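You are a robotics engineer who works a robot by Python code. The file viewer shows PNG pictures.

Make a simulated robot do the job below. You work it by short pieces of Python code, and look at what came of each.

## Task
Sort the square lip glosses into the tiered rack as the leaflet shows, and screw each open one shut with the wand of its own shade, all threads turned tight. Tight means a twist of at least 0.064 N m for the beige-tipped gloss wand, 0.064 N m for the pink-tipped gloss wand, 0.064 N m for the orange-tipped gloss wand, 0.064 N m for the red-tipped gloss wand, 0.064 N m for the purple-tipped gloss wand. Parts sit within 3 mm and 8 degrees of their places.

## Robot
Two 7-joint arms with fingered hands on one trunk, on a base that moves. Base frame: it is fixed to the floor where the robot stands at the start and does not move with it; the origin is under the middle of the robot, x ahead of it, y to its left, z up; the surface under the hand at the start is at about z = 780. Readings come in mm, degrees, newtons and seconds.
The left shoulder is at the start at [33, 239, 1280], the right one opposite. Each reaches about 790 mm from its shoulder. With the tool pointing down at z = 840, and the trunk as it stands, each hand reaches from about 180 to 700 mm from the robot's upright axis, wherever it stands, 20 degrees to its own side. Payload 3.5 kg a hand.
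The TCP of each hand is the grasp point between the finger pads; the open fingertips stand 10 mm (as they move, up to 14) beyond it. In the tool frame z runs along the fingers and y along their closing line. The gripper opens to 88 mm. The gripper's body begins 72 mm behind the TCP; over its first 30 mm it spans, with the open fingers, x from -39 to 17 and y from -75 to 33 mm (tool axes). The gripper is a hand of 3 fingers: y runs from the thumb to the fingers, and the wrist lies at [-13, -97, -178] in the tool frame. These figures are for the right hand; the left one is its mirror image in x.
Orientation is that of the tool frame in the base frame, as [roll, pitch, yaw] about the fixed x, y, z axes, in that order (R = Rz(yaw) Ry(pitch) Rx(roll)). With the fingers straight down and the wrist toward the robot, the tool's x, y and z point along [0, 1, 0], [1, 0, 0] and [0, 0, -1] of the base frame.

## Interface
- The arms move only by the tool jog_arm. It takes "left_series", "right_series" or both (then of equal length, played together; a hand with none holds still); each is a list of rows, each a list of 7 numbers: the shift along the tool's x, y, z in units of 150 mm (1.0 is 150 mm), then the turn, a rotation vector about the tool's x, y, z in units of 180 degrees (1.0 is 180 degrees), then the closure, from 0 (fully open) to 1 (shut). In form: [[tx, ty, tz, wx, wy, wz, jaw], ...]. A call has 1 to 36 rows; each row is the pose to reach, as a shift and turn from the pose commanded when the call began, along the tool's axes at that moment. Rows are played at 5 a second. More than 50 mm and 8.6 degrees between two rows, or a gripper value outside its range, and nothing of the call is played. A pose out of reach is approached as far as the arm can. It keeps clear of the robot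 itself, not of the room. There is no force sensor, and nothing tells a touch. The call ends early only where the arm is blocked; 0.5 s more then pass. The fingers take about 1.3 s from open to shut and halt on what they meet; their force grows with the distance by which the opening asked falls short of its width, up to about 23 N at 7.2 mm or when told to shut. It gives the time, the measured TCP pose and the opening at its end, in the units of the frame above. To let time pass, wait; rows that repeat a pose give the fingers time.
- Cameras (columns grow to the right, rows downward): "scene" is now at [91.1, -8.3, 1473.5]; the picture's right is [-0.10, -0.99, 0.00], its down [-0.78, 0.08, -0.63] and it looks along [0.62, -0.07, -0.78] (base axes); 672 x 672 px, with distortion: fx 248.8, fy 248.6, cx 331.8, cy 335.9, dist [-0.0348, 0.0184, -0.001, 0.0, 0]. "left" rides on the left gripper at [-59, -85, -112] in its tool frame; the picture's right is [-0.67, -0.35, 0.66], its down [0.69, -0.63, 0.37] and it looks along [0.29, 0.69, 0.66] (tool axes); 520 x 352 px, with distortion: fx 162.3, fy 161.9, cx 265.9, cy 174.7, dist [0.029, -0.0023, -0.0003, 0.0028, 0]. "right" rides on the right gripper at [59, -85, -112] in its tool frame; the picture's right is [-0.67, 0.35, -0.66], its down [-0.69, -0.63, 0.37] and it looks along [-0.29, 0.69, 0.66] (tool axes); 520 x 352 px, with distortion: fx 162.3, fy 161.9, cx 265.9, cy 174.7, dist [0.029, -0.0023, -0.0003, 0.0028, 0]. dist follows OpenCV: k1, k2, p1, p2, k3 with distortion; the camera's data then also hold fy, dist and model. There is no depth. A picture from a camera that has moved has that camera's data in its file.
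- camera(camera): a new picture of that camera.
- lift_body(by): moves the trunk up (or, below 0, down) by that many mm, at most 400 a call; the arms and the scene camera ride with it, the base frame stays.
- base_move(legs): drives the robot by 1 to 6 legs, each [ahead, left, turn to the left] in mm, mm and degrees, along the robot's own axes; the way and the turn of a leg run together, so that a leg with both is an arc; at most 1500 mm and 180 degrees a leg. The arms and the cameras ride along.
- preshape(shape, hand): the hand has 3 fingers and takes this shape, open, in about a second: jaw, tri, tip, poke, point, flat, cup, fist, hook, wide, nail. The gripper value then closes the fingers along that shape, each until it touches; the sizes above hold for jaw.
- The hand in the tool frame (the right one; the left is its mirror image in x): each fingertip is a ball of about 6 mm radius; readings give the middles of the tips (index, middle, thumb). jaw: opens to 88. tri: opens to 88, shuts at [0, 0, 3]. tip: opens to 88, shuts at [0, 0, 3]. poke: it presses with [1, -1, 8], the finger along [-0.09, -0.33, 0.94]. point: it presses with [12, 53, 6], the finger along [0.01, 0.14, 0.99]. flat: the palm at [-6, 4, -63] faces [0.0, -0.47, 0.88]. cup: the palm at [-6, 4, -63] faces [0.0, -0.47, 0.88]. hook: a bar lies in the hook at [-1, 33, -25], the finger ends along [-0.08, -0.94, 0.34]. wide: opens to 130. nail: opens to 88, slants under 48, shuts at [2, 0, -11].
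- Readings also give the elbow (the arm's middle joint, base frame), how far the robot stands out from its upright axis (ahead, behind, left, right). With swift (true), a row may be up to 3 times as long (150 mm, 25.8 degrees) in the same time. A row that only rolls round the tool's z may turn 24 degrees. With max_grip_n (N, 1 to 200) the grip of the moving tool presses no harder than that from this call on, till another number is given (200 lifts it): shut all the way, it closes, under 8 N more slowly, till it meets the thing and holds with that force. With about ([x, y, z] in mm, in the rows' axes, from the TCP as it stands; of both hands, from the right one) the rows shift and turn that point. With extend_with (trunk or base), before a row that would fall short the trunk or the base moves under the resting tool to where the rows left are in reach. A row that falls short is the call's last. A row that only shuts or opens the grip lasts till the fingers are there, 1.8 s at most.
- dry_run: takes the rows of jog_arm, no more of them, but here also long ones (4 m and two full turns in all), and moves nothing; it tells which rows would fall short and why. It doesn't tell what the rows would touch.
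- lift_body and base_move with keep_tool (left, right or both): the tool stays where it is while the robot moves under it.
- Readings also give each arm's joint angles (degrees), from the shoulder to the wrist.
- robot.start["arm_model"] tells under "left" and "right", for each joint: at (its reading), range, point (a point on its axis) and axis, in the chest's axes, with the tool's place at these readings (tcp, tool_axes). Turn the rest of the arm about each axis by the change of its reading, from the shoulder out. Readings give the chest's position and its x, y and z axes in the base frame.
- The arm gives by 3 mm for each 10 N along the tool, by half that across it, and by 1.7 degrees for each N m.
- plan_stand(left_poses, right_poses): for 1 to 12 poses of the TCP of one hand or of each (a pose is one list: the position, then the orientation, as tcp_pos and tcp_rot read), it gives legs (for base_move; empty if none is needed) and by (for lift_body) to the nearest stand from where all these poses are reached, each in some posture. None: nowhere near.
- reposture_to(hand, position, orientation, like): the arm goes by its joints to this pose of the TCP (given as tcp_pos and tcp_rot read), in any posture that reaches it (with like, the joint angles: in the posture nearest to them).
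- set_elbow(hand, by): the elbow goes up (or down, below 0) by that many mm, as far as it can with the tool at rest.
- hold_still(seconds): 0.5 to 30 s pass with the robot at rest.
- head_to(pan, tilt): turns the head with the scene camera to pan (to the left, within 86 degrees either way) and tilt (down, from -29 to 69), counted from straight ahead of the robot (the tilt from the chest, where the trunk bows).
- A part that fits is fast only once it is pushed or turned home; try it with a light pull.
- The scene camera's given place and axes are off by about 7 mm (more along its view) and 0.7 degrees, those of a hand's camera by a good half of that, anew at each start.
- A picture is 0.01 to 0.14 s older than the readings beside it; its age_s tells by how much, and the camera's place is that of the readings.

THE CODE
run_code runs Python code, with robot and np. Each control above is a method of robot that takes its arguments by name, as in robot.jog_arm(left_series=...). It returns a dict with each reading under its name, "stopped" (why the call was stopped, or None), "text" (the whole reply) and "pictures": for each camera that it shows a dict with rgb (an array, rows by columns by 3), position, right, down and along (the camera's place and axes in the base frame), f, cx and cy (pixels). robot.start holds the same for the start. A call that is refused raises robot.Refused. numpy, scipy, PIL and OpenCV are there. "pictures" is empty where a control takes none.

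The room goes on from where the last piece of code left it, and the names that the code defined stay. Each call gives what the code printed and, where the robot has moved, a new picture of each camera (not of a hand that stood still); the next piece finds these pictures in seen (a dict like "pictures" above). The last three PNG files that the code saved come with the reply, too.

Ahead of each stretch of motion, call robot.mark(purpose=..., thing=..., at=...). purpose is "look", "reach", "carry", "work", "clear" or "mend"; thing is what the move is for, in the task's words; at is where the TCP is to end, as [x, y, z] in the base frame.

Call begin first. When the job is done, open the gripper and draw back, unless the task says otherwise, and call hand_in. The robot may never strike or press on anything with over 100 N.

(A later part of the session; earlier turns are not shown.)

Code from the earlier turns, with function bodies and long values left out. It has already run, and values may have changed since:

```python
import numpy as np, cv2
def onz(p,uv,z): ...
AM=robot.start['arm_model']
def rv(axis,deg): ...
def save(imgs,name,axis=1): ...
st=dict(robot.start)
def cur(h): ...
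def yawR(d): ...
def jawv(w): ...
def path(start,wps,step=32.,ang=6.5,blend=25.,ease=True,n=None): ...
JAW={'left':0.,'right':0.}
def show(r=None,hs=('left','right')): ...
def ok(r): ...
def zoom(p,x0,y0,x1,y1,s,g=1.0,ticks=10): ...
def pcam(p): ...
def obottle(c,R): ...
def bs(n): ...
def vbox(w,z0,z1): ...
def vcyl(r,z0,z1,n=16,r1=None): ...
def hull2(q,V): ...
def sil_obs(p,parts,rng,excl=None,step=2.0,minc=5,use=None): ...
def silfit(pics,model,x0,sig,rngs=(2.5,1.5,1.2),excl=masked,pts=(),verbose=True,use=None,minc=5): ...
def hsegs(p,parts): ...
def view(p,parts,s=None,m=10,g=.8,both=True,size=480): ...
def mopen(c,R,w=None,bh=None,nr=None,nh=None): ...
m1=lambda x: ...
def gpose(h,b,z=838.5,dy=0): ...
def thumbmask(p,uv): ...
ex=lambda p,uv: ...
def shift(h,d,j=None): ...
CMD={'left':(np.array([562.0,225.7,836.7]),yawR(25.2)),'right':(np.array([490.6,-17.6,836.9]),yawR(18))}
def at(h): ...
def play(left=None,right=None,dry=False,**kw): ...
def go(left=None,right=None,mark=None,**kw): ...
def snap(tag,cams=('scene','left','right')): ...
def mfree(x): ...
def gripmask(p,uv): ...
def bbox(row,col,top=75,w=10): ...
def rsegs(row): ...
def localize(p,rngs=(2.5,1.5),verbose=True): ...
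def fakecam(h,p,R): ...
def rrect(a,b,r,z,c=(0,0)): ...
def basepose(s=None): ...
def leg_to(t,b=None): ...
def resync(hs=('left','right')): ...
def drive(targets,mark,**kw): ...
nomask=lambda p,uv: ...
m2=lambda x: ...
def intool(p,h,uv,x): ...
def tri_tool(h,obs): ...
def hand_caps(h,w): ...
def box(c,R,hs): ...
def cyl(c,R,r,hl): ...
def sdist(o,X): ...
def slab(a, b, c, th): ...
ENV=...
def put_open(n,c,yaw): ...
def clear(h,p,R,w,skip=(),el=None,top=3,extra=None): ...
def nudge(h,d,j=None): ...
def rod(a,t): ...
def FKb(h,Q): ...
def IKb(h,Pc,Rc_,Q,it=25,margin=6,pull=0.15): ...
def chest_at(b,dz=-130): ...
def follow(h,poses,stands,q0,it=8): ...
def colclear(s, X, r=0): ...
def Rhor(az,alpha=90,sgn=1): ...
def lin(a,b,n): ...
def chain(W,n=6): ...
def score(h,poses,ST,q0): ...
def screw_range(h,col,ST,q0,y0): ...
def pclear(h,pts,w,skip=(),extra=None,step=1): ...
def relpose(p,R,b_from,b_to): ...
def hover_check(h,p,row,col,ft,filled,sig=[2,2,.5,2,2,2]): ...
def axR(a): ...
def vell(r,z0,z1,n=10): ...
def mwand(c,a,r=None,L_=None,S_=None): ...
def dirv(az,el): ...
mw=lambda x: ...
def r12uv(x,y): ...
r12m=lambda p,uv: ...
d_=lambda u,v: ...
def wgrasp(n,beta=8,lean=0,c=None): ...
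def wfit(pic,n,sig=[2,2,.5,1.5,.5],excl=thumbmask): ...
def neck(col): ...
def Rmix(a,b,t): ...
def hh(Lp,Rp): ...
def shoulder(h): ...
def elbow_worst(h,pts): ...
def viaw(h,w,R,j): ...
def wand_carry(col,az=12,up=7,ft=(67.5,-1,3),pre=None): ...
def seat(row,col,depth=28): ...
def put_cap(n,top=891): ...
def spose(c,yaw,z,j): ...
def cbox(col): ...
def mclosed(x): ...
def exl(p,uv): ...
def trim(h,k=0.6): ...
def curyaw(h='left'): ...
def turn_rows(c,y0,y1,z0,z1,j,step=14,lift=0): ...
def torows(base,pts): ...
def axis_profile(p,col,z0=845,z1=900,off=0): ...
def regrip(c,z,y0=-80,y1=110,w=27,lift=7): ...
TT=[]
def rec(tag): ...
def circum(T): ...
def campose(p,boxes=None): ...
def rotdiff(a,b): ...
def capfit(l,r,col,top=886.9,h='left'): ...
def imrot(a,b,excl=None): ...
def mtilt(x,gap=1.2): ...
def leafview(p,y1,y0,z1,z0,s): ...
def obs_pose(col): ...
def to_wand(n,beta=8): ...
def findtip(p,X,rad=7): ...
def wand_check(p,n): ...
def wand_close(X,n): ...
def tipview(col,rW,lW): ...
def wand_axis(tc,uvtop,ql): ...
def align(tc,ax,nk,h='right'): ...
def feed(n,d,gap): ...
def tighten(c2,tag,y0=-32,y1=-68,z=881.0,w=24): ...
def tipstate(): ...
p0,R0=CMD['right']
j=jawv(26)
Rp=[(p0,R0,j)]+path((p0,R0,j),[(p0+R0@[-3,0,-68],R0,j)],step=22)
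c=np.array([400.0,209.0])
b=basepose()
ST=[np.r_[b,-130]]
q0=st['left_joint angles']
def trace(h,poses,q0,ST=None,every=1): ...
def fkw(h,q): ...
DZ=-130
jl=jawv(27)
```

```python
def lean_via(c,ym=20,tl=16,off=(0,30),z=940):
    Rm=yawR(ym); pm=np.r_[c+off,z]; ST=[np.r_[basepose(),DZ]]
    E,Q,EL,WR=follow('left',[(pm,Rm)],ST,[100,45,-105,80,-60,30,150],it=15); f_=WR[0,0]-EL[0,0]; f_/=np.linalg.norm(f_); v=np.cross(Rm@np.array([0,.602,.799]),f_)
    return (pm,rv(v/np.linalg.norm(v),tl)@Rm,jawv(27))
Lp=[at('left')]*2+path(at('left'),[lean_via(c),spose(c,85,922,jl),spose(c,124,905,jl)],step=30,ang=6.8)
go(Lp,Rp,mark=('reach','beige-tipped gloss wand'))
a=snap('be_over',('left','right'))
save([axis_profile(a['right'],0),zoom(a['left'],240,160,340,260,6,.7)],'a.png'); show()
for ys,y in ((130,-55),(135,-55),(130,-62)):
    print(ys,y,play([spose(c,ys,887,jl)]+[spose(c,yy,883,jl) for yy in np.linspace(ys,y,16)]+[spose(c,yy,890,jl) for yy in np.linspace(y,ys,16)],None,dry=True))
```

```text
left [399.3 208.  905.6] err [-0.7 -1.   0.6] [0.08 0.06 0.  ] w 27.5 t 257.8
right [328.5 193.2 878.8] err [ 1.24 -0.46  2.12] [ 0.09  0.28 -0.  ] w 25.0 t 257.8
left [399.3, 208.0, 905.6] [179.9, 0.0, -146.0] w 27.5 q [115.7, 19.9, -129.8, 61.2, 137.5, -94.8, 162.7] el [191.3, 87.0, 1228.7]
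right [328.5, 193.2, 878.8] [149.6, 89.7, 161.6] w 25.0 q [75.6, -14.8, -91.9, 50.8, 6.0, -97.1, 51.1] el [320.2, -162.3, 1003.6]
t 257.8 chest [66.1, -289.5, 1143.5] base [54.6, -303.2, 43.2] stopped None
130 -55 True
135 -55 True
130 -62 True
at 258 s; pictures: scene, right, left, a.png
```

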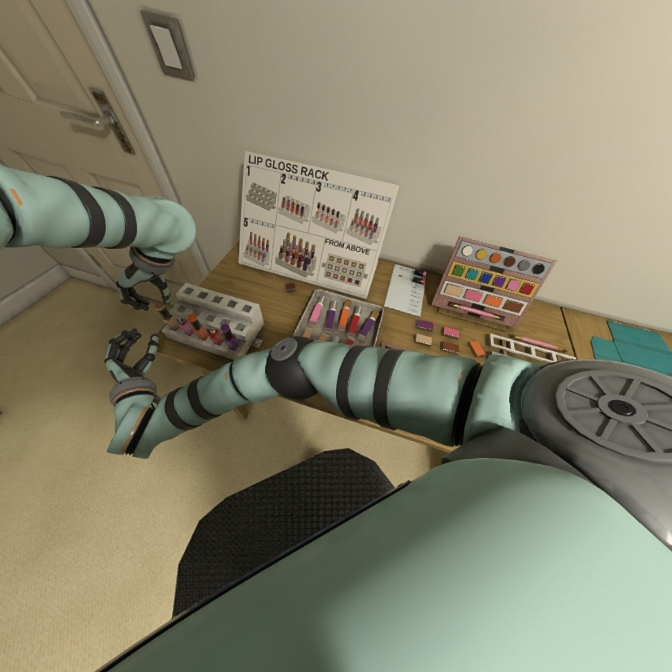

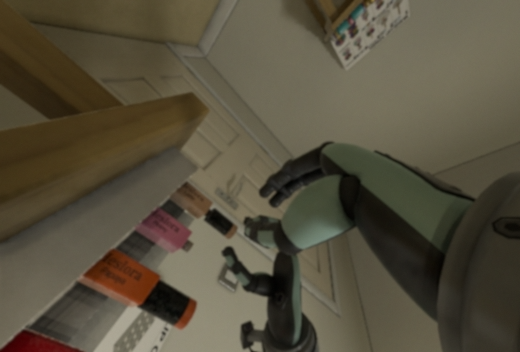

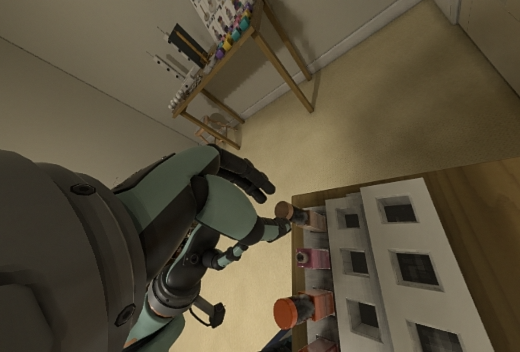

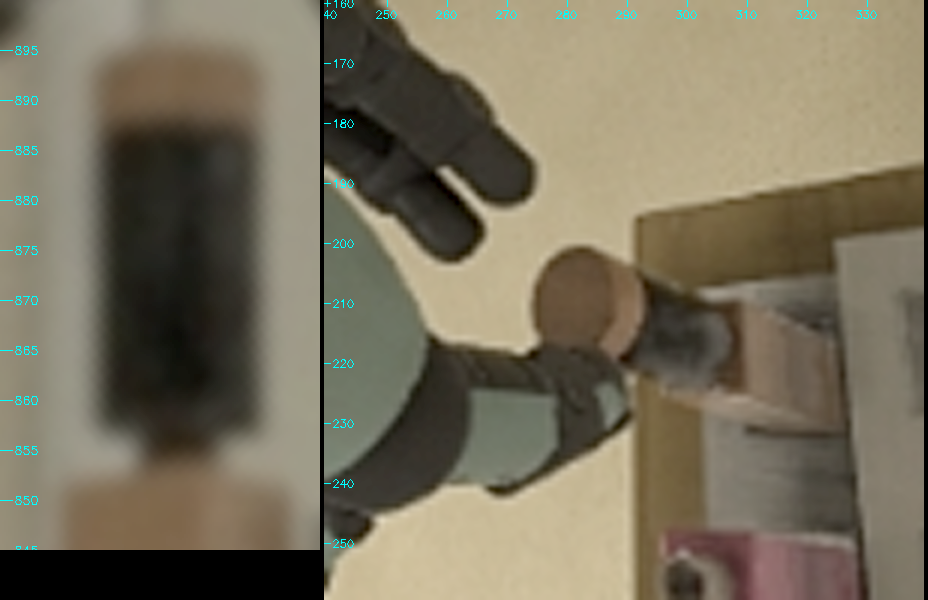

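```python
p=a['left']; p['boxes']=[cbox(k) for k in range(5)]; localize(p); p['boxes']=[]
X=onz(pcam(p),[[280.8,209.4]],891.2)[0]; T,R=cur('left'); print(X,'tool',R.T@(X-T))
c=(X[:2]+seat(0,0)[:2])/2+[0.5,0.9]; print(c)
Y0,Y1=132,-56
go([spose(c,128,897,jl),spose(c,Y0,890,jl),spose(c,Y0,887.3,jl),spose(c,Y0,887.3,1.)],mark=('reach','beige-tipped gloss wand'),max_grip_n=12); s_=tipstate(); print(s_)
assert 11.5<s_['r']<15.5 and np.abs(s_['c']).max()<3.5
go(turn_rows(c,Y0,Y1,887.3,885.4,1.),mark=('work','beige-tipped gloss wand')); rec('be1'); s_=tipstate(); print(s_)
save([axis_profile(TT[-1][1]['right'],0),zoom(TT[-1][1]['left'],220,130,360,260,5,.7)],'a.png')
```

```text
loc left [-0.62 -0.69 -1.36  0.03 -0.03  0.04] 109 0.76
[398.81 208.94 891.2 ] tool [-0.12  1.02 14.4 ]
[399.78 209.66]
left [397.7 209.  887.6] err [-2.08 -0.66  0.3 ] [ 0.14 -0.01  0.  ] w 10.6 t 259.9
{'thumb_x': np.float64(0.0), 'c': array([-2. , -2.3]), 'r': 14.9, 'ang': array([-10.,  49.,   8.])}
left [397.8 208.1 886.6] err [-1.98 -1.56  1.2 ] [-0.19 -0.25  0.1 ] w 9.4 t 263.6
   tips [[-5.3, 10.4, 4.4], [9.4, 8.1, 3.2], [0.2, -13.8, 1.7]] q [81.9, 40.0, -70.9, 50.4, 148.1, -86.8, -55.6]
{'thumb_x': np.float64(0.2), 'c': array([ 0.4, -1. ]), 'r': 12.8, 'ang': array([-27.,  45.,  -1.])}
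at 264 s; pictures: scene, left, a.png
```

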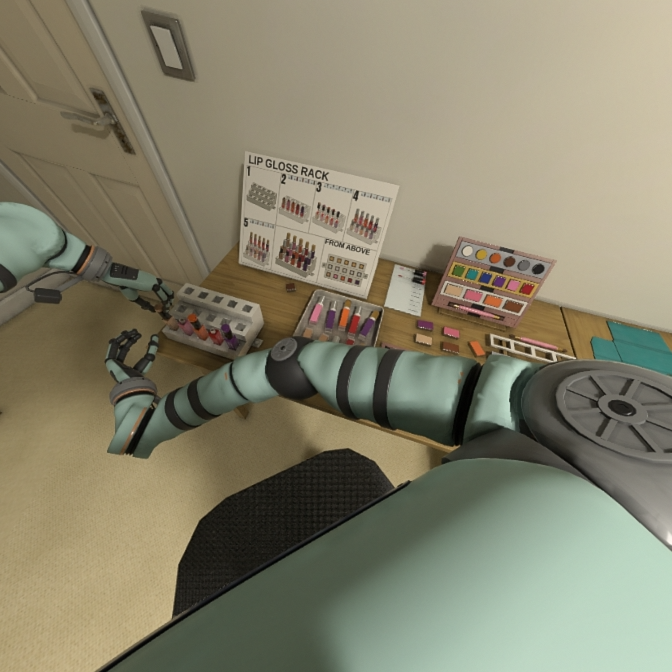

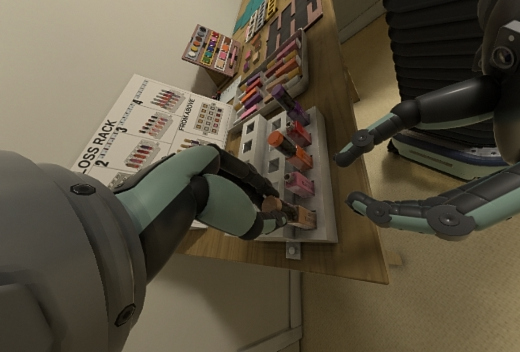

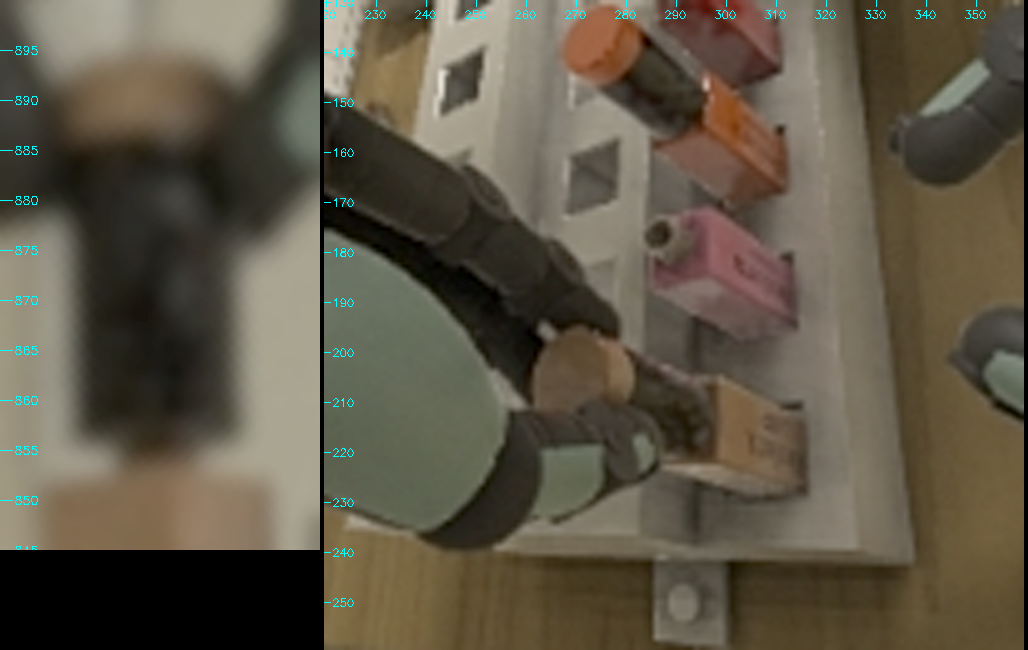

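```python
c=np.array([401.0,209.8])
go(regrip(c,886.0,Y1,Y0)+[spose(c,Y0,886,1.)],mark=('work','beige-tipped gloss wand')); s_=tipstate(); print(s_); assert 11.5<s_['r']<15.5 and np.abs(s_['c']).max()<3.5
go(turn_rows(c,Y0,Y1,886,884.0,1.)); rec('be2'); s_=tipstate(); print(s_)
ims=[axis_profile(TT[-1][1]['right'],0)]
if s_['thumb_x']>-2.5 and np.abs(s_['c']).max()<3.5:
    go(regrip(c,884.0,Y1,Y0)+[spose(c,Y0,884,1.)]); s_=tipstate(); print(s_); assert 11.5<s_['r']<15.5 and np.abs(s_['c']).max()<3.5
    go(turn_rows(c,Y0,Y1+6,884,882.0,1.)); rec('be3'); print(tipstate()); ims.append(axis_profile(TT[-1][1]['right'],0))
save(ims+[zoom(TT[-1][1]['left'],220,130,360,260,5,.7)],'a.png')
```

```text
left [400.2 208.5 888. ] err [-0.8 -1.3  2. ] [ 0.14 -0.01 -0.1 ] w 11.8 t 268.3
{'thumb_x': np.float64(0.7), 'c': array([1.7, 1.7]), 'r': 12.6, 'ang': array([-32.,  41.,  -5.])}
left [399.3 208.5 885.2] err [-1.7 -1.3  1.2] [-0.19 -0.25 -0.  ] w 11.7 t 272.0
   tips [[-4.9, 12.4, 2.6], [9.1, 9.5, 3.3], [0.7, -10.9, 1.4]] q [80.6, 38.8, -67.4, 49.4, 145.4, -88.5, -54.4]
{'thumb_x': np.float64(0.7), 'c': array([0.1, 1.3]), 'r': 12.2, 'ang': array([-24.,  48.,   3.])}
left [400.3 209.  885.6] err [-0.7 -0.8  1.6] [-0.07 -0.07 -0.1 ] w 11.8 t 277.7
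{'thumb_x': np.float64(-0.3), 'c': array([0., 1.]), 'r': 12.5, 'ang': array([-23.,  47.,  -1.])}
left [400.9 207.9 883.3] err [-0.1 -1.9  1.3] [-0.09 -0.21  0.1 ] w 10.8 t 281.4
   tips [[-5.5, 11.7, 3.5], [8.3, 7.8, 1.8], [-3.4, -10.8, 2.1]] q [82.4, 42.3, -74.1, 54.6, 146.7, -79.2, -52.3]
{'thumb_x': np.float64(-3.4), 'c': array([-1.1,  0.8]), 'r': 11.8, 'ang': array([-22.,  53., -11.])}
at 281 s; pictures: scene, left, a.png
```

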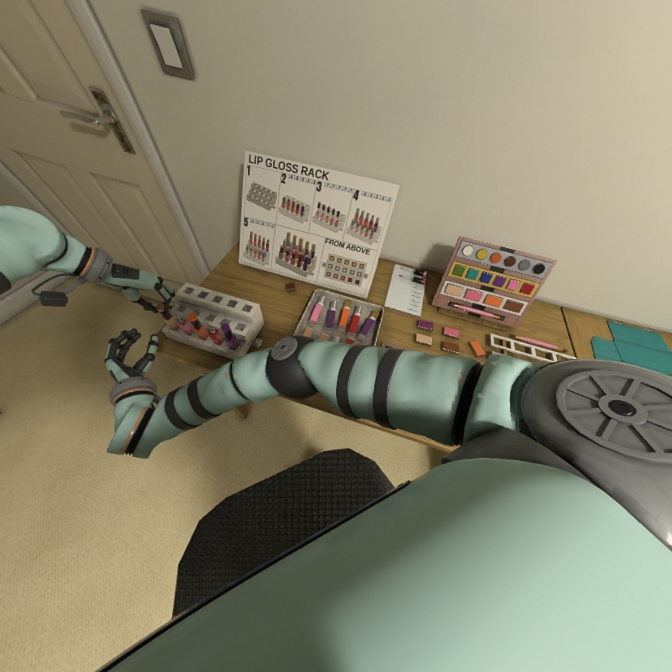

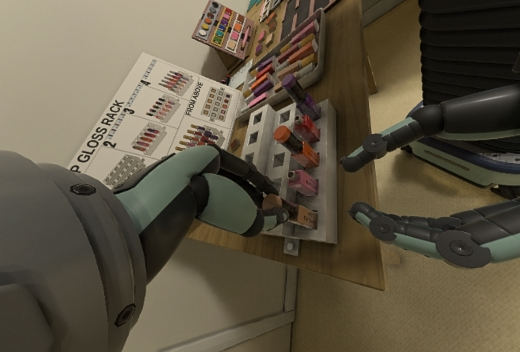

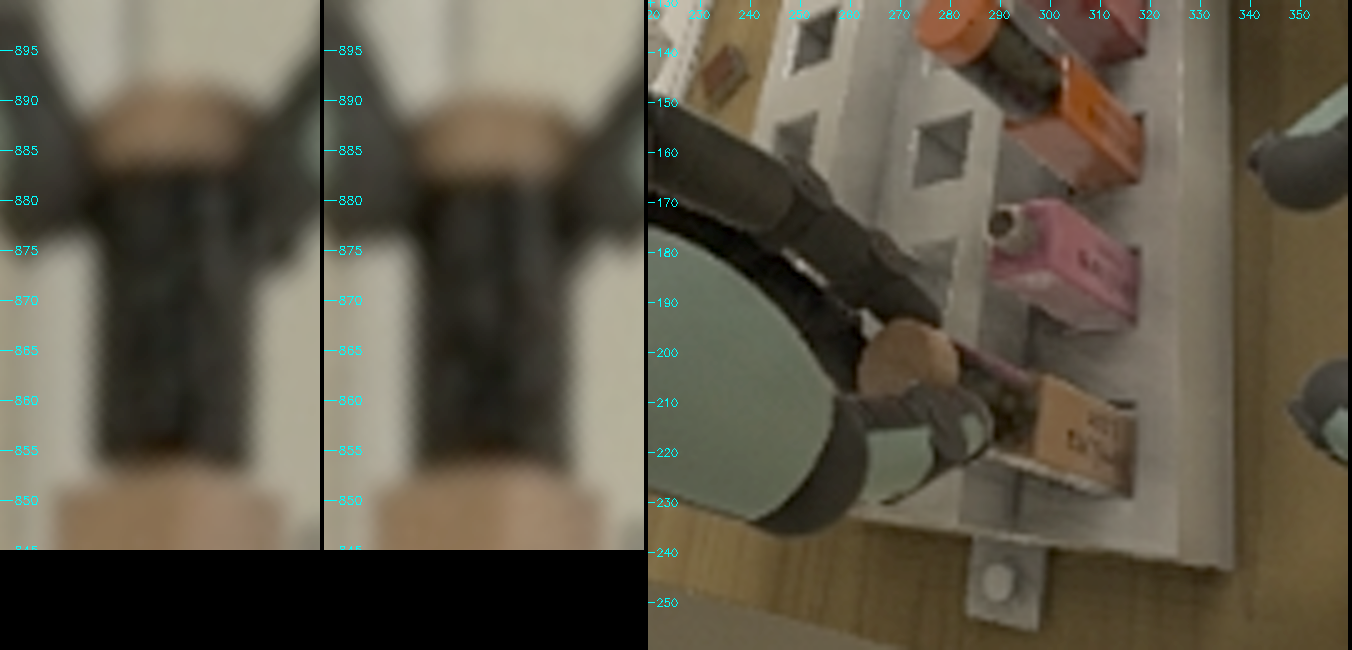

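```python
c2=np.array([400.8,209.8]); tighten(c2,'beige-tipped gloss wand',y0=-8,y1=-51,z=880.3,w=25); print(tipstate())
save([axis_profile(TT[-1][1]['right'],0),zoom(TT[-1][1]['left'],220,130,360,260,5,.7)],'a.png')
```

```text
left [400.4 208.8 880.3] err [-0.4 -1.   0. ] [ 0.1  -0.01  0.1 ] w 9.8 t 285.9
[[-7.2, 10.7, 2.8], [9.9, 9.9, 3.0], [0.4, -11.8, 2.4]] (array([0.9, 0.9]), 12.7)
left [400.7 209.1 880. ] err [-0.1 -0.7 -0.3] [ 0.1  -0.44  0.3 ] w 8.7 t 287.7
   tips [[-10.2, 9.9, 2.5], [10.2, 7.1, 2.2], [-5.6, -10.0, 2.0]] q [80.7, 41.8, -70.7, 54.8, 144.0, -80.7, -51.7]
(array([-1. ,  1.6]), 12.5)
{'thumb_x': np.float64(-5.6), 'c': array([-1. ,  1.6]), 'r': 12.5, 'ang': array([-48.,  64., -22.])}
at 288 s; pictures: scene, left, a.png
```

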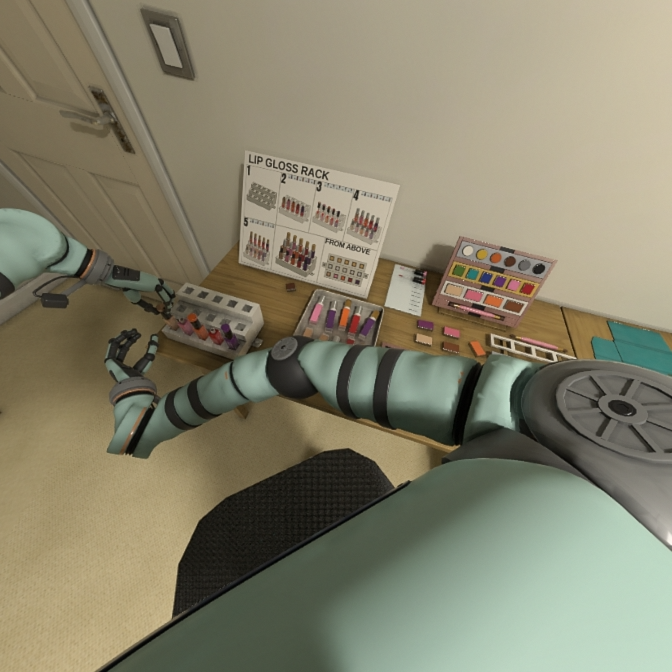

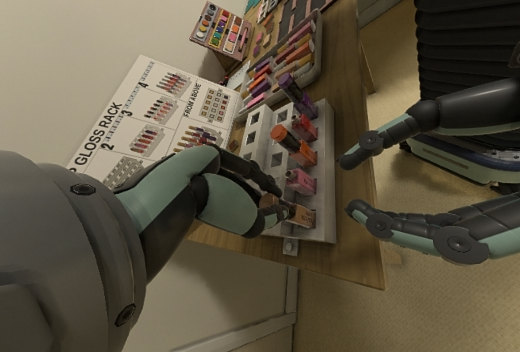

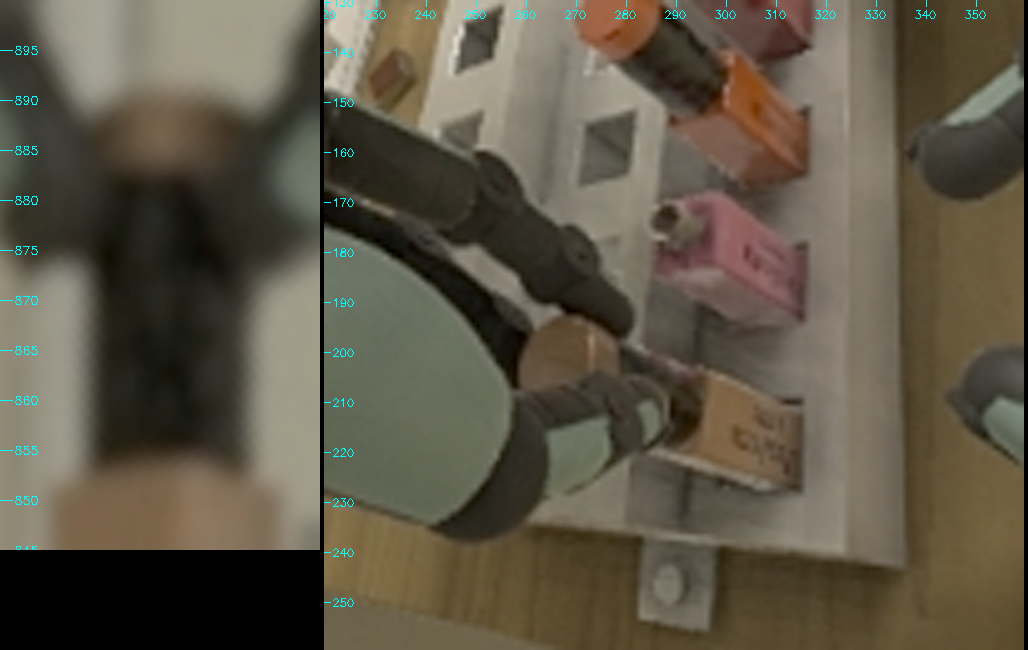

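```python
def release_measure(tag,col):
    p0,R0=CMD['left']; go([(p0,R0,jawv(27))],mark=('clear',tag)); rec(tag+' open'); A,B=TT[-2][1]['left'],TT[-1][1]['left']; s,r,n,sd=imrot(A,B)
    T,R=cur('left'); d=T-A['position']; print('cam shift',s,'rot',r,'TCP shift',(s+np.cross(np.radians(r),d)).round(2),'torque',round(-r[2]/1.7,3))
    a=TT[-1][1]; save([axis_profile(a['right'],col),zoom(a['left'],250,170,330,250,8,.7)],'a.png')
release_measure('beige-tipped gloss wand',0)
```

```text
left [400.5 208.6 880.2] err [-0.3 -1.2 -0.1] [ 0.11 -0.3   0.2 ] w 27.6 t 289.1
   tips [[-4.4, 18.6, 3.4], [8.6, 19.4, 2.7], [0.0, -19.2, 2.3]] q [80.8, 41.7, -70.8, 54.6, 144.1, -80.9, -51.6]
cam shift [ 0.16 -0.61  0.29] rot [ 0.06  0.11 -0.12] TCP shift [-0.11 -0.71  0.07] torque 0.071
at 289 s; pictures: scene, left, a.png
```

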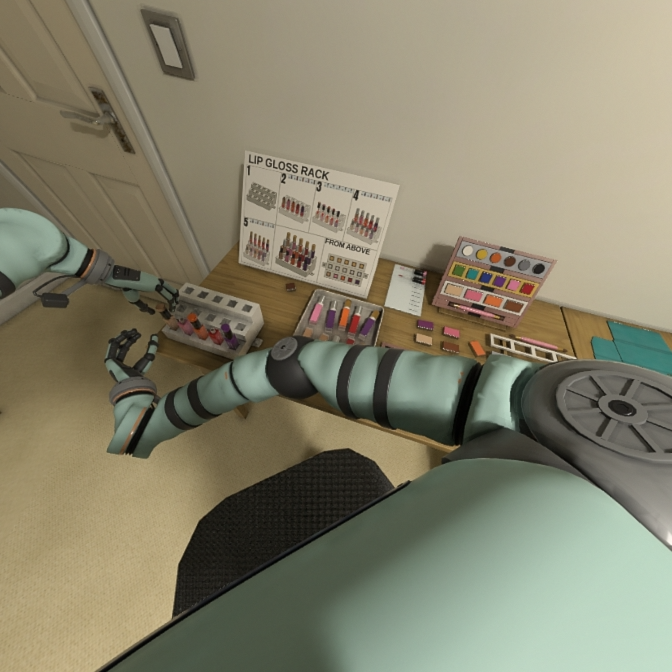

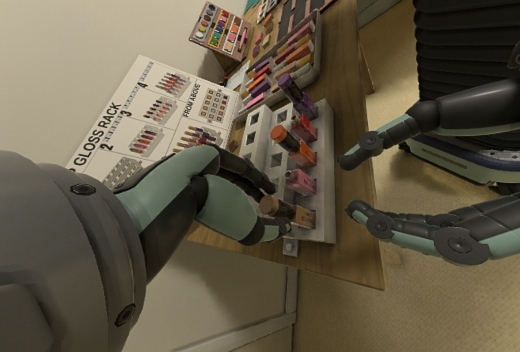

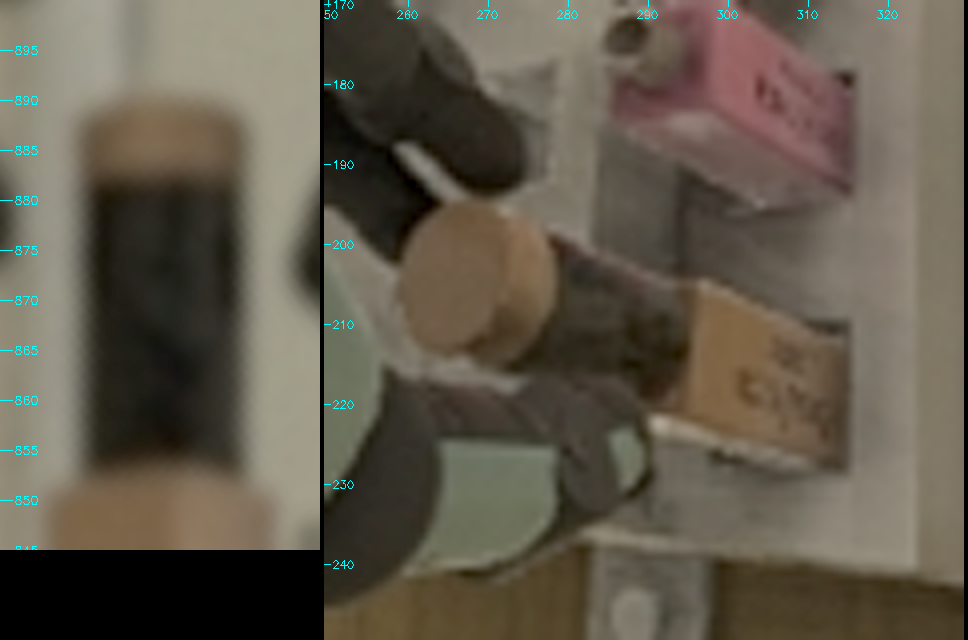

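```python
c2=np.array([401.2,210.0]); j=jawv(25); z=880.3
rows=[spose(c2,y,z,j) for y in np.linspace(-51,-3,7)[1:]]+[spose(c2,-3,z,1.)]
go(rows,mark=('work','beige-tipped gloss wand'),max_grip_n=13); print(tipstate())
go([spose(c2,y,z,1.) for y in np.linspace(-3,-51,8)[1:]]); rec('be5'); print(tipstate())
release_measure('beige-tipped gloss wand',0)
```

```text
left [400.3 209.4 880.5] err [-0.9 -0.6  0.2] [-0.01 -0.2  -0.1 ] w 10.9 t 291.8
{'thumb_x': np.float64(-0.8), 'c': array([ 0.5, -2.4]), 'r': 13.9, 'ang': array([-26.,  46.,  -5.])}
left [401.  209.8 883.1] err [-0.2 -0.2  2.8] [ 0.06 -0.08  0.1 ] w 7.9 t 293.9
   tips [[-3.5, 12.0, 3.9], [9.4, 4.7, 1.9], [-5.9, -12.0, 1.5]] q [81.1, 41.6, -71.5, 54.3, 144.7, -80.9, -51.9]
{'thumb_x': np.float64(-5.9), 'c': array([-1.9, -0.3]), 'r': 12.4, 'ang': array([ -7.,  66., -19.])}
left [400.2 208.4 881.7] err [-1.  -1.6  1.4] [ 0.   0.  -0.1] w 27.4 t 295.4
   tips [[-5.0, 19.7, 4.2], [9.4, 19.7, 2.7], [-1.2, -19.1, 1.8]] q [81.1, 41.5, -71.4, 54.1, 144.8, -81.1, -51.9]
cam shift [-0.81 -0.25  0.23] rot [-0.11  0.   -0.  ] TCP shift [-0.82 -0.47  0.28] torque 0.001
at 295 s; pictures: scene, a.png
```

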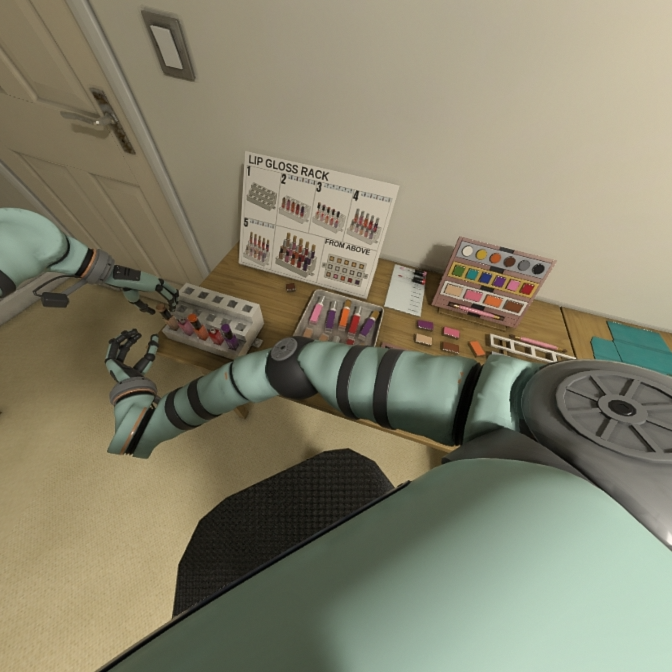

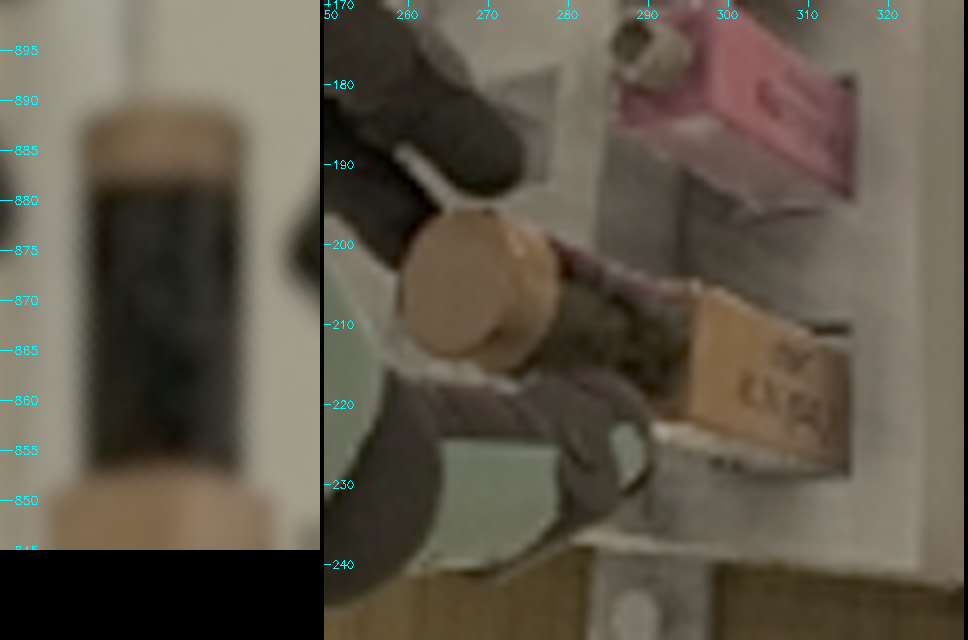

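```python
put_cap('beige',887)
E0=dict(ENV)
for n in ('red','pink'): put_cap(n,887)
def tpose(c,az,al,z,j,off=(1.5,0,2.5),sgn=-1):
    R=Rhor(az,al,sgn); return (np.r_[c[:2],z]-R@np.array(off),R,j)
for al in (40,48,55,62):
    print('alpha',al)
    for az in (-20,-5,10,25,55,70,80,90,100,110,120,135):
        p,R,_=tpose(seat(0,2),az,al,877.5,1); print('  ',az,clear('left',p,R,24,skip=['c_orange','o_orange'],top=1),clear('left',p,R,14,skip=['c_orange','o_orange'],top=1),clear('left',p,R,26,top=1))
ENV.clear(); ENV.update(E0)
```

```text
alpha 40
   -20 [(-1.5, 'c_pink', 'th1')] [(2.5, 'c_pink', 'th1')] [(-2.3, 'c_pink', 'th1')]
   -5 [(-0.6, 'c_red', 'mid0')] [(3.5, 'c_red', 'mid0')] [(-1.2, 'c_red', 'mid0')]
   10 [(-1.6, 'c_red', 'idx0')] [(2.7, 'c_red', 'idx1')] [(-2.5, 'c_red', 'idx0')]
   25 [(-8.4, 'c_red', 'idx1')] [(-4.6, 'c_red', 'idx1')] [(-8.4, 'c_red', 'idx1')]
   55 [(-2.3, 'c_red', 'idx1')] [(-3.7, 'c_red', 'idx1')] [(-1.8, 'c_red', 'idx1')]
   70 [(7.0, 'c_red', 'idx1')] [(4.2, 'c_red', 'idx1')] [(4.4, 'c_orange', 'th0')]
   80 [(13.2, 'c_red', 'idx2')] [(10.2, 'c_red', 'idx1')] [(4.4, 'c_orange', 'th0')]
   90 [(18.9, 'c_red', 'idx2')] [(16.3, 'c_red', 'idx1')] [(4.4, 'c_orange', 'th0')]
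   100 [(14.1, 'c_red', 'th1')] [(11.7, 'c_red', 'th1')] [(4.4, 'c_orange', 'th0')]
   110 [(9.2, 'c_red', 'th1')] [(7.5, 'c_red', 'th1')] [(4.4, 'c_orange', 'th0')]
   120 [(4.7, 'c_red', 'th1')] [(3.9, 'c_red', 'th1')] [(4.4, 'c_orange', 'th0')]
   135 [(-0.0, 'c_red', 'th1')] [(1.0, 'c_red', 'th1')] [(-0.1, 'c_red', 'th1')]
alpha 48
   -20 [(-2.5, 'c_pink', 'th1')] [(1.6, 'c_pink', 'th1')] [(-3.3, 'c_pink', 'th1')]
   -5 [(-0.1, 'c_red', 'mid0')] [(4.0, 'c_red', 'mid0')] [(-0.8, 'c_red', 'mid0')]
   10 [(-1.5, 'c_red', 'idx0')] [(3.0, 'c_red', 'mid1')] [(-2.3, 'c_red', 'idx0')]
   25 [(-8.2, 'c_red', 'idx1')] [(-4.2, 'c_red', 'idx1')] [(-9.0, 'c_red', 'idx1')]
   55 [(-4.8, 'c_red', 'idx1')] [(-7.0, 'c_red', 'idx1')] [(-4.2, 'c_red', 'idx1')]
   70 [(4.3, 'c_red', 'idx2')] [(1.8, 'c_red', 'idx2')] [(4.3, 'c_orange', 'th0')]
   80 [(10.0, 'c_red', 'idx2')] [(7.7, 'c_red', 'idx2')] [(4.3, 'c_orange', 'th0')]
   90 [(16.1, 'c_red', 'idx2')] [(13.7, 'c_red', 'th1')] [(4.3, 'c_orange', 'th0')]
   100 [(11.2, 'c_red', 'th1')] [(8.5, 'c_red', 'th1')] [(4.3, 'c_orange', 'th0')]
   110 [(5.7, 'c_red', 'th1')] [(3.8, 'c_red', 'th1')] [(4.3, 'c_orange', 'th0')]
   120 [(1.3, 'c_red', 'th1')] [(0.4, 'c_red', 'th1')] [(1.6, 'c_red', 'th1')]
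   135 [(-3.1, 'c_red', 'th1')] [(-1.9, 'c_red', 'th1')] [(-3.2, 'c_red', 'th1')]
alpha 55
   -20 [(-2.8, 'c_pink', 'th1')] [(1.3, 'c_pink', 'th1')] [(-3.6, 'c_pink', 'th1')]
   -5 [(0.4, 'c_red', 'mid0')] [(4.4, 'c_red', 'mid0')] [(-0.3, 'c_red', 'mid0')]
   10 [(-1.5, 'c_red', 'mid0')] [(2.5, 'c_red', 'mid1')] [(-2.3, 'c_red', 'idx0')]
   25 [(-8.0, 'c_red', 'idx1')] [(-3.9, 'c_red', 'idx1')] [(-8.8, 'c_red', 'idx1')]
   55 [(-6.0, 'c_red', 'idx1')] [(-9.0, 'c_red', 'idx1')] [(-5.3, 'c_red', 'idx1')]
   70 [(1.9, 'c_red', 'idx2')] [(-0.6, 'c_red', 'idx2')] [(2.4, 'c_red', 'idx2')]
   80 [(7.8, 'c_red', 'idx2')] [(5.4, 'c_red', 'idx2')] [(4.3, 'c_orange', 'th0')]
   90 [(14.2, 'c_red', 'idx2')] [(11.8, 'c_red', 'th1')] [(4.3, 'c_orange', 'th0')]
   100 [(8.7, 'c_red', 'th1')] [(5.9, 'c_red', 'th1')] [(4.3, 'c_orange', 'th0')]
   110 [(2.9, 'c_red', 'th1')] [(0.6, 'c_red', 'th1')] [(3.4, 'c_red', 'th1')]
   120 [(-2.0, 'c_red', 'th1')] [(-2.9, 'c_red', 'th1')] [(-1.7, 'c_red', 'th1')]
   135 [(-5.7, 'c_red', 'th1')] [(-4.6, 'c_red', 'th1')] [(-5.9, 'c_red', 'th1')]
alpha 62
   -20 [(-2.5, 'c_pink', 'th1')] [(1.6, 'c_pink', 'th1')] [(-3.3, 'c_pink', 'th1')]
   -5 [(1.0, 'c_red', 'mid0')] [(4.9, 'c_red', 'mid0')] [(0.3, 'c_red', 'mid0')]
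   10 [(-2.0, 'c_red', 'mid0')] [(2.0, 'c_red', 'mid1')] [(-2.7, 'c_red', 'mid0')]
   25 [(-7.9, 'c_red', 'idx1')] [(-3.6, 'c_red', 'idx1')] [(-8.7, 'c_red', 'idx1')]
   55 [(-6.2, 'c_red', 'idx1')] [(-9.8, 'c_red', 'idx1')] [(-5.6, 'c_red', 'idx2')]
   70 [(0.9, 'c_red', 'idx2')] [(-1.7, 'c_red', 'idx2')] [(1.4, 'c_red', 'idx2')]
   80 [(3.8, 'c_purple', 'idx2')] [(3.8, 'c_purple', 'idx2')] [(3.8, 'c_purple', 'idx2')]
   90 [(6.7, 'c_purple', 'palm')] [(6.7, 'c_purple', 'palm')] [(4.3, 'c_orange', 'th0')]
   100 [(6.9, 'c_red', 'th1')] [(3.7, 'c_red', 'th1')] [(4.3, 'c_orange', 'th0')]
   110 [(0.3, 'c_red', 'th1')] [(-2.5, 'c_red', 'th1')] [(0.9, 'c_red', 'th1')]
   120 [(-5.3, 'c_red', 'th1')] [(-6.3, 'c_red', 'th1')] [(-4.8, 'c_red', 'th1')]
   135 [(-7.5, 'c_red', 'th1')] [(-7.5, 'c_red', 'th1')] [(-7.6, 'c_red', 'th1')]
at 295 s; pictures: none, as the robot has not moved
```

```python
Rp,gp,gR=to_wand('red')
p0,R0=CMD['left']; jl=JAW['left']; ob=obs_pose(3)
Lp=path(at('left'),[(p0+[0,0,35],R0,jl),ob],step=14)
print(len(Lp),len(Rp),hh(Lp,Rp),pclear('left',Lp[3:],27),pclear('right',Rp[:-3],27),pclear('right',Rp[:12],27),clear('right',*Rp[-1][:2],27,skip=['w_red','mat']),elbow_worst('right',Rp),play(Lp,Rp,dry=True))
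```

```text
7 31 (9, 6) (0, (21.6, 'c_beige', 'th0')) (27, (8.9, 'w_red', 'th0')) (2, (55.6, 'c_beige', 'idx0')) [(4.9, 'w_pink', 'idx0'), (10.3, 'table', 'th0'), (16.5, 'palette', 'palm')] (array([ 313., -340.,  856.,  340.]), np.float64(333.0), np.float64(559.0)) True
at 295 s; pictures: scene
```

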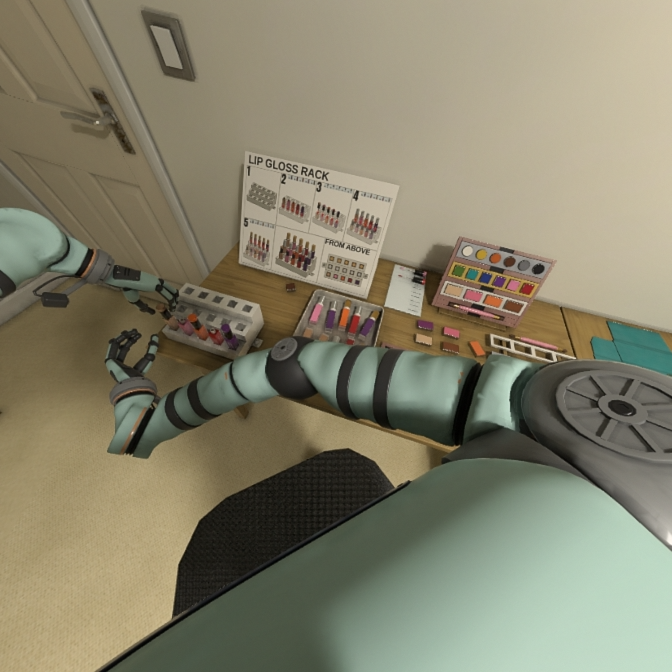

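```python
def to_wand2(n,beta=8,pre=((0,-60,30),(45,-140,95))):
    p,R=wgrasp(n,beta); p0,R0=CMD['right']; j=jawv(27)
    W=[(p0+pre[0],R0,j),(p0+pre[1],Rmix(R0,R,.14),j),viaw('right',[480,-195,1060],Rmix(R0,R,.58),j),(p+[-25,12,95],R,j),(p+[-2,0,30],R,j),(p+[-1.5,0,10],R,j)]
    return path(at('right'),W,step=42,ang=6.8,blend=25)+[(p+[-1.5,0,5.5],R,j),(p+[-1.5,0,4],R,j)],p,R
Rp,gp,gR=to_wand2('red'); Lp=[at('left')]*6+path(at('left'),[(p0+[0,0,35],R0,jl),ob],step=12)
h_=hh(Lp,Rp); print(len(Rp),h_,pclear('right',Rp[:14],27)); assert h_[0]>25
go(Lp,Rp,mark=('reach','red-tipped gloss wand',Rp[-1][0])); a=snap('re_g'); X=wand_check(a['right'],'red'); show()
```

```text
31 (49, 0) (3, (54.5, 'c_orange', 'th0'))
left [393.5 182.4 928.4] err [-1.5  -1.15  0.4 ] [-0.06 -0.08 -0.1 ] w 29.4 t 302.7
right [ 828.6 -350.4  800.9] err [0.22 0.1  0.36] [-0.1  0.  -0. ] w 26.9 t 302.7
tip seen [207.1  163.06] exp [206.1  164.33] [ 831.54 -290.21  793.5 ] cap middle in tool [-1.3   1.88  7.74]
left [393.5, 182.4, 928.4] [179.9, 0.0, 49.9] w 29.4 q [82.0, 50.8, -69.6, 74.1, 135.0, -71.0, -32.1] el [42.8, 209.0, 1130.4]
right [828.6, -350.4, 800.9] [172.0, 0.1, 90.0] w 26.9 q [19.9, 48.3, 2.8, 81.8, 36.9, -75.1, 67.4] el [475.2, -536.1, 948.4]
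t 302.7 chest [65.9, -292.4, 1145.0] base [54.6, -303.2, 43.2] stopped None
at 303 s; pictures: scene, right, left, a.png
```

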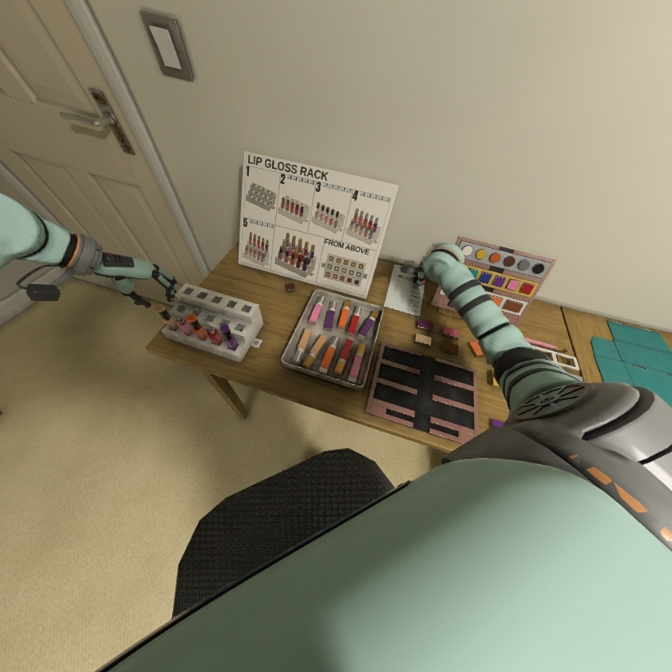

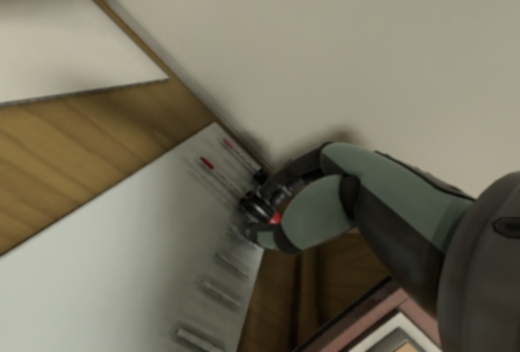

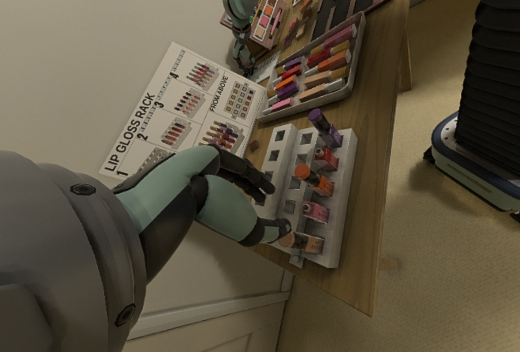

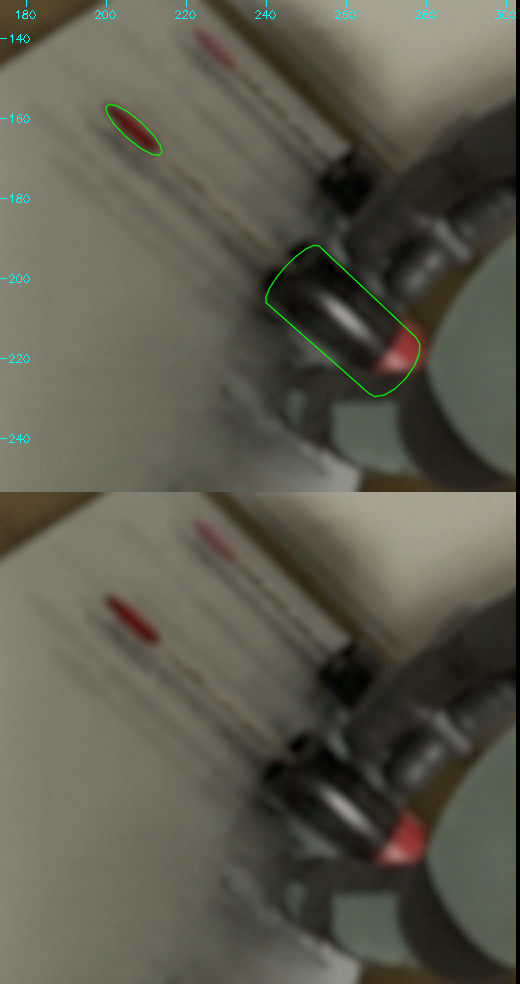

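```python
for col,nm in ((3,'red'),(1,'pink')):
  for az in (-4,0,3,6,9,12,15):
    Rt=Rhor(az); p=np.r_[seat(0,col)[:2],875.5]-Rt@[0,0,5.5]
    print(nm,az,clear('right',p,Rt,14,skip=['o_'+nm],top=2),clear('right',p,Rt,22,skip=['o_'+nm],top=2),pclear('right',[(p+Rt@[-2*t/68,0,-t],Rt,jawv(22)) for t in (10,20,30,45,68)],22,skip=['o_'+nm]))
```

```text
red -4 [(4.8, 'c_orange', 'idx0'), (11.3, 'o_orangeneck', 'idx0')] [(1.5, 'c_orange', 'idx0'), (8.6, 'o_orangeneck', 'idx0')] (0, (8.1, 'c_orange', 'idx0'))
red 0 [(6.4, 'c_orange', 'idx0'), (11.8, 'c_purple', 'th0')] [(3.4, 'c_orange', 'idx0'), (8.1, 'c_purple', 'th0')] (0, (10.2, 'c_orange', 'idx0'))
red 3 [(7.7, 'c_orange', 'idx0'), (10.9, 'c_purple', 'th0')] [(4.8, 'c_orange', 'idx0'), (7.3, 'c_purple', 'th0')] (0, (11.3, 'c_purple', 'th0'))
red 6 [(9.0, 'c_orange', 'idx0'), (10.0, 'c_purple', 'th0')] [(6.1, 'c_orange', 'idx0'), (6.3, 'c_purple', 'th0')] (0, (10.3, 'c_purple', 'th0'))
red 9 [(8.9, 'c_purple', 'th0'), (10.3, 'c_orange', 'idx0')] [(5.3, 'c_purple', 'th0'), (7.4, 'c_orange', 'idx0')] (0, (9.3, 'c_purple', 'th0'))
red 12 [(7.8, 'c_purple', 'th0'), (11.5, 'c_orange', 'idx0')] [(4.1, 'c_purple', 'th0'), (8.5, 'c_orange', 'idx0')] (0, (8.1, 'c_purple', 'th0'))
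red 15 [(6.6, 'c_purple', 'th0'), (12.5, 'c_orange', 'idx0')] [(2.9, 'c_purple', 'th0'), (9.6, 'c_orange', 'idx0')] (0, (6.9, 'c_purple', 'th0'))
pink -4 [(4.8, 'c_beige', 'idx0'), (11.3, 'o_beigeneck', 'idx0')] [(1.5, 'c_beige', 'idx0'), (8.6, 'o_beigeneck', 'idx0')] (0, (8.1, 'c_beige', 'idx0'))
pink 0 [(6.4, 'c_beige', 'idx0'), (11.8, 'c_orange', 'th0')] [(3.4, 'c_beige', 'idx0'), (8.1, 'c_orange', 'th0')] (0, (10.2, 'c_beige', 'idx0'))
pink 3 [(7.7, 'c_beige', 'idx0'), (10.9, 'c_orange', 'th0')] [(4.8, 'c_beige', 'idx0'), (7.3, 'c_orange', 'th0')] (0, (11.3, 'c_orange', 'th0'))
pink 6 [(9.0, 'c_beige', 'idx0'), (10.0, 'c_orange', 'th0')] [(6.1, 'c_beige', 'idx0'), (6.3, 'c_orange', 'th0')] (0, (10.3, 'c_orange', 'th0'))
pink 9 [(8.9, 'c_orange', 'th0'), (10.3, 'c_beige', 'idx0')] [(5.3, 'c_orange', 'th0'), (7.4, 'c_beige', 'idx0')] (0, (9.3, 'c_orange', 'th0'))
pink 12 [(7.8, 'c_orange', 'th0'), (11.5, 'c_beige', 'idx0')] [(4.1, 'c_orange', 'th0'), (8.5, 'c_beige', 'idx0')] (0, (8.1, 'c_orange', 'th0'))
pink 15 [(6.6, 'c_orange', 'th0'), (12.5, 'c_beige', 'idx0')] [(2.9, 'c_orange', 'th0'), (9.6, 'c_beige', 'idx0')] (0, (6.9, 'c_orange', 'th0'))
at 303 s; pictures: none, as the robot has not moved
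```

```python
wand_close(X,'red')
Rp,tgt,Rt=wand_carry(3,az=6,up=8,ft=(67.0,-1.0,5.8))
print(len(Rp),pclear('right',Rp[3:],15),hh([at('left')],Rp),elbow_worst('right',Rp))
assert play(None,Rp+[(tgt-[0,0,61],Rt,1),(tgt-[0,0,61]+Rt@[-3,0,-60],Rt,1)],dry=True)
go(right=Rp,mark=('carry','red-tipped gloss wand')); a=snap('re_h',('right','left')); rW,lW=a['right'],a['left']; print(st['right_fingertips'])
fr,fl=tipview(3,rW,lW); save(zoom(lW,255,75,345,165,8,.7),'b.png')
```

```text
right [ 831.9 -349.5  796.3] err [ 0.62  1.3  -0.67] [-0.1  0.1 -0. ] w 17.3 t 303.9
[[4.8, 15.4, 4.7], [-9.7, 11.5, 4.5], [0.5, -16.5, 2.3]]
28 (0, (26.0, 'palette', 'palm')) (39, 25) (array([ 302., -342.,  857.,  350.]), np.float64(341.0), np.float64(488.0))
right [396.3  88.1 933.5] err [ 0.1  -0.84 -1.43] [-0.07  0.29 -0.2 ] w 14.2 t 310.9
[[3.8, 10.9, 3.4], [-10.5, 11.4, 2.5], [0.1, -14.0, 1.4]]
loc left [-0.27 -0.52 -0.19  0.1  -0.03 -0.01] 56 0.65
at 311 s; pictures: scene, right, a.png, b.png
```

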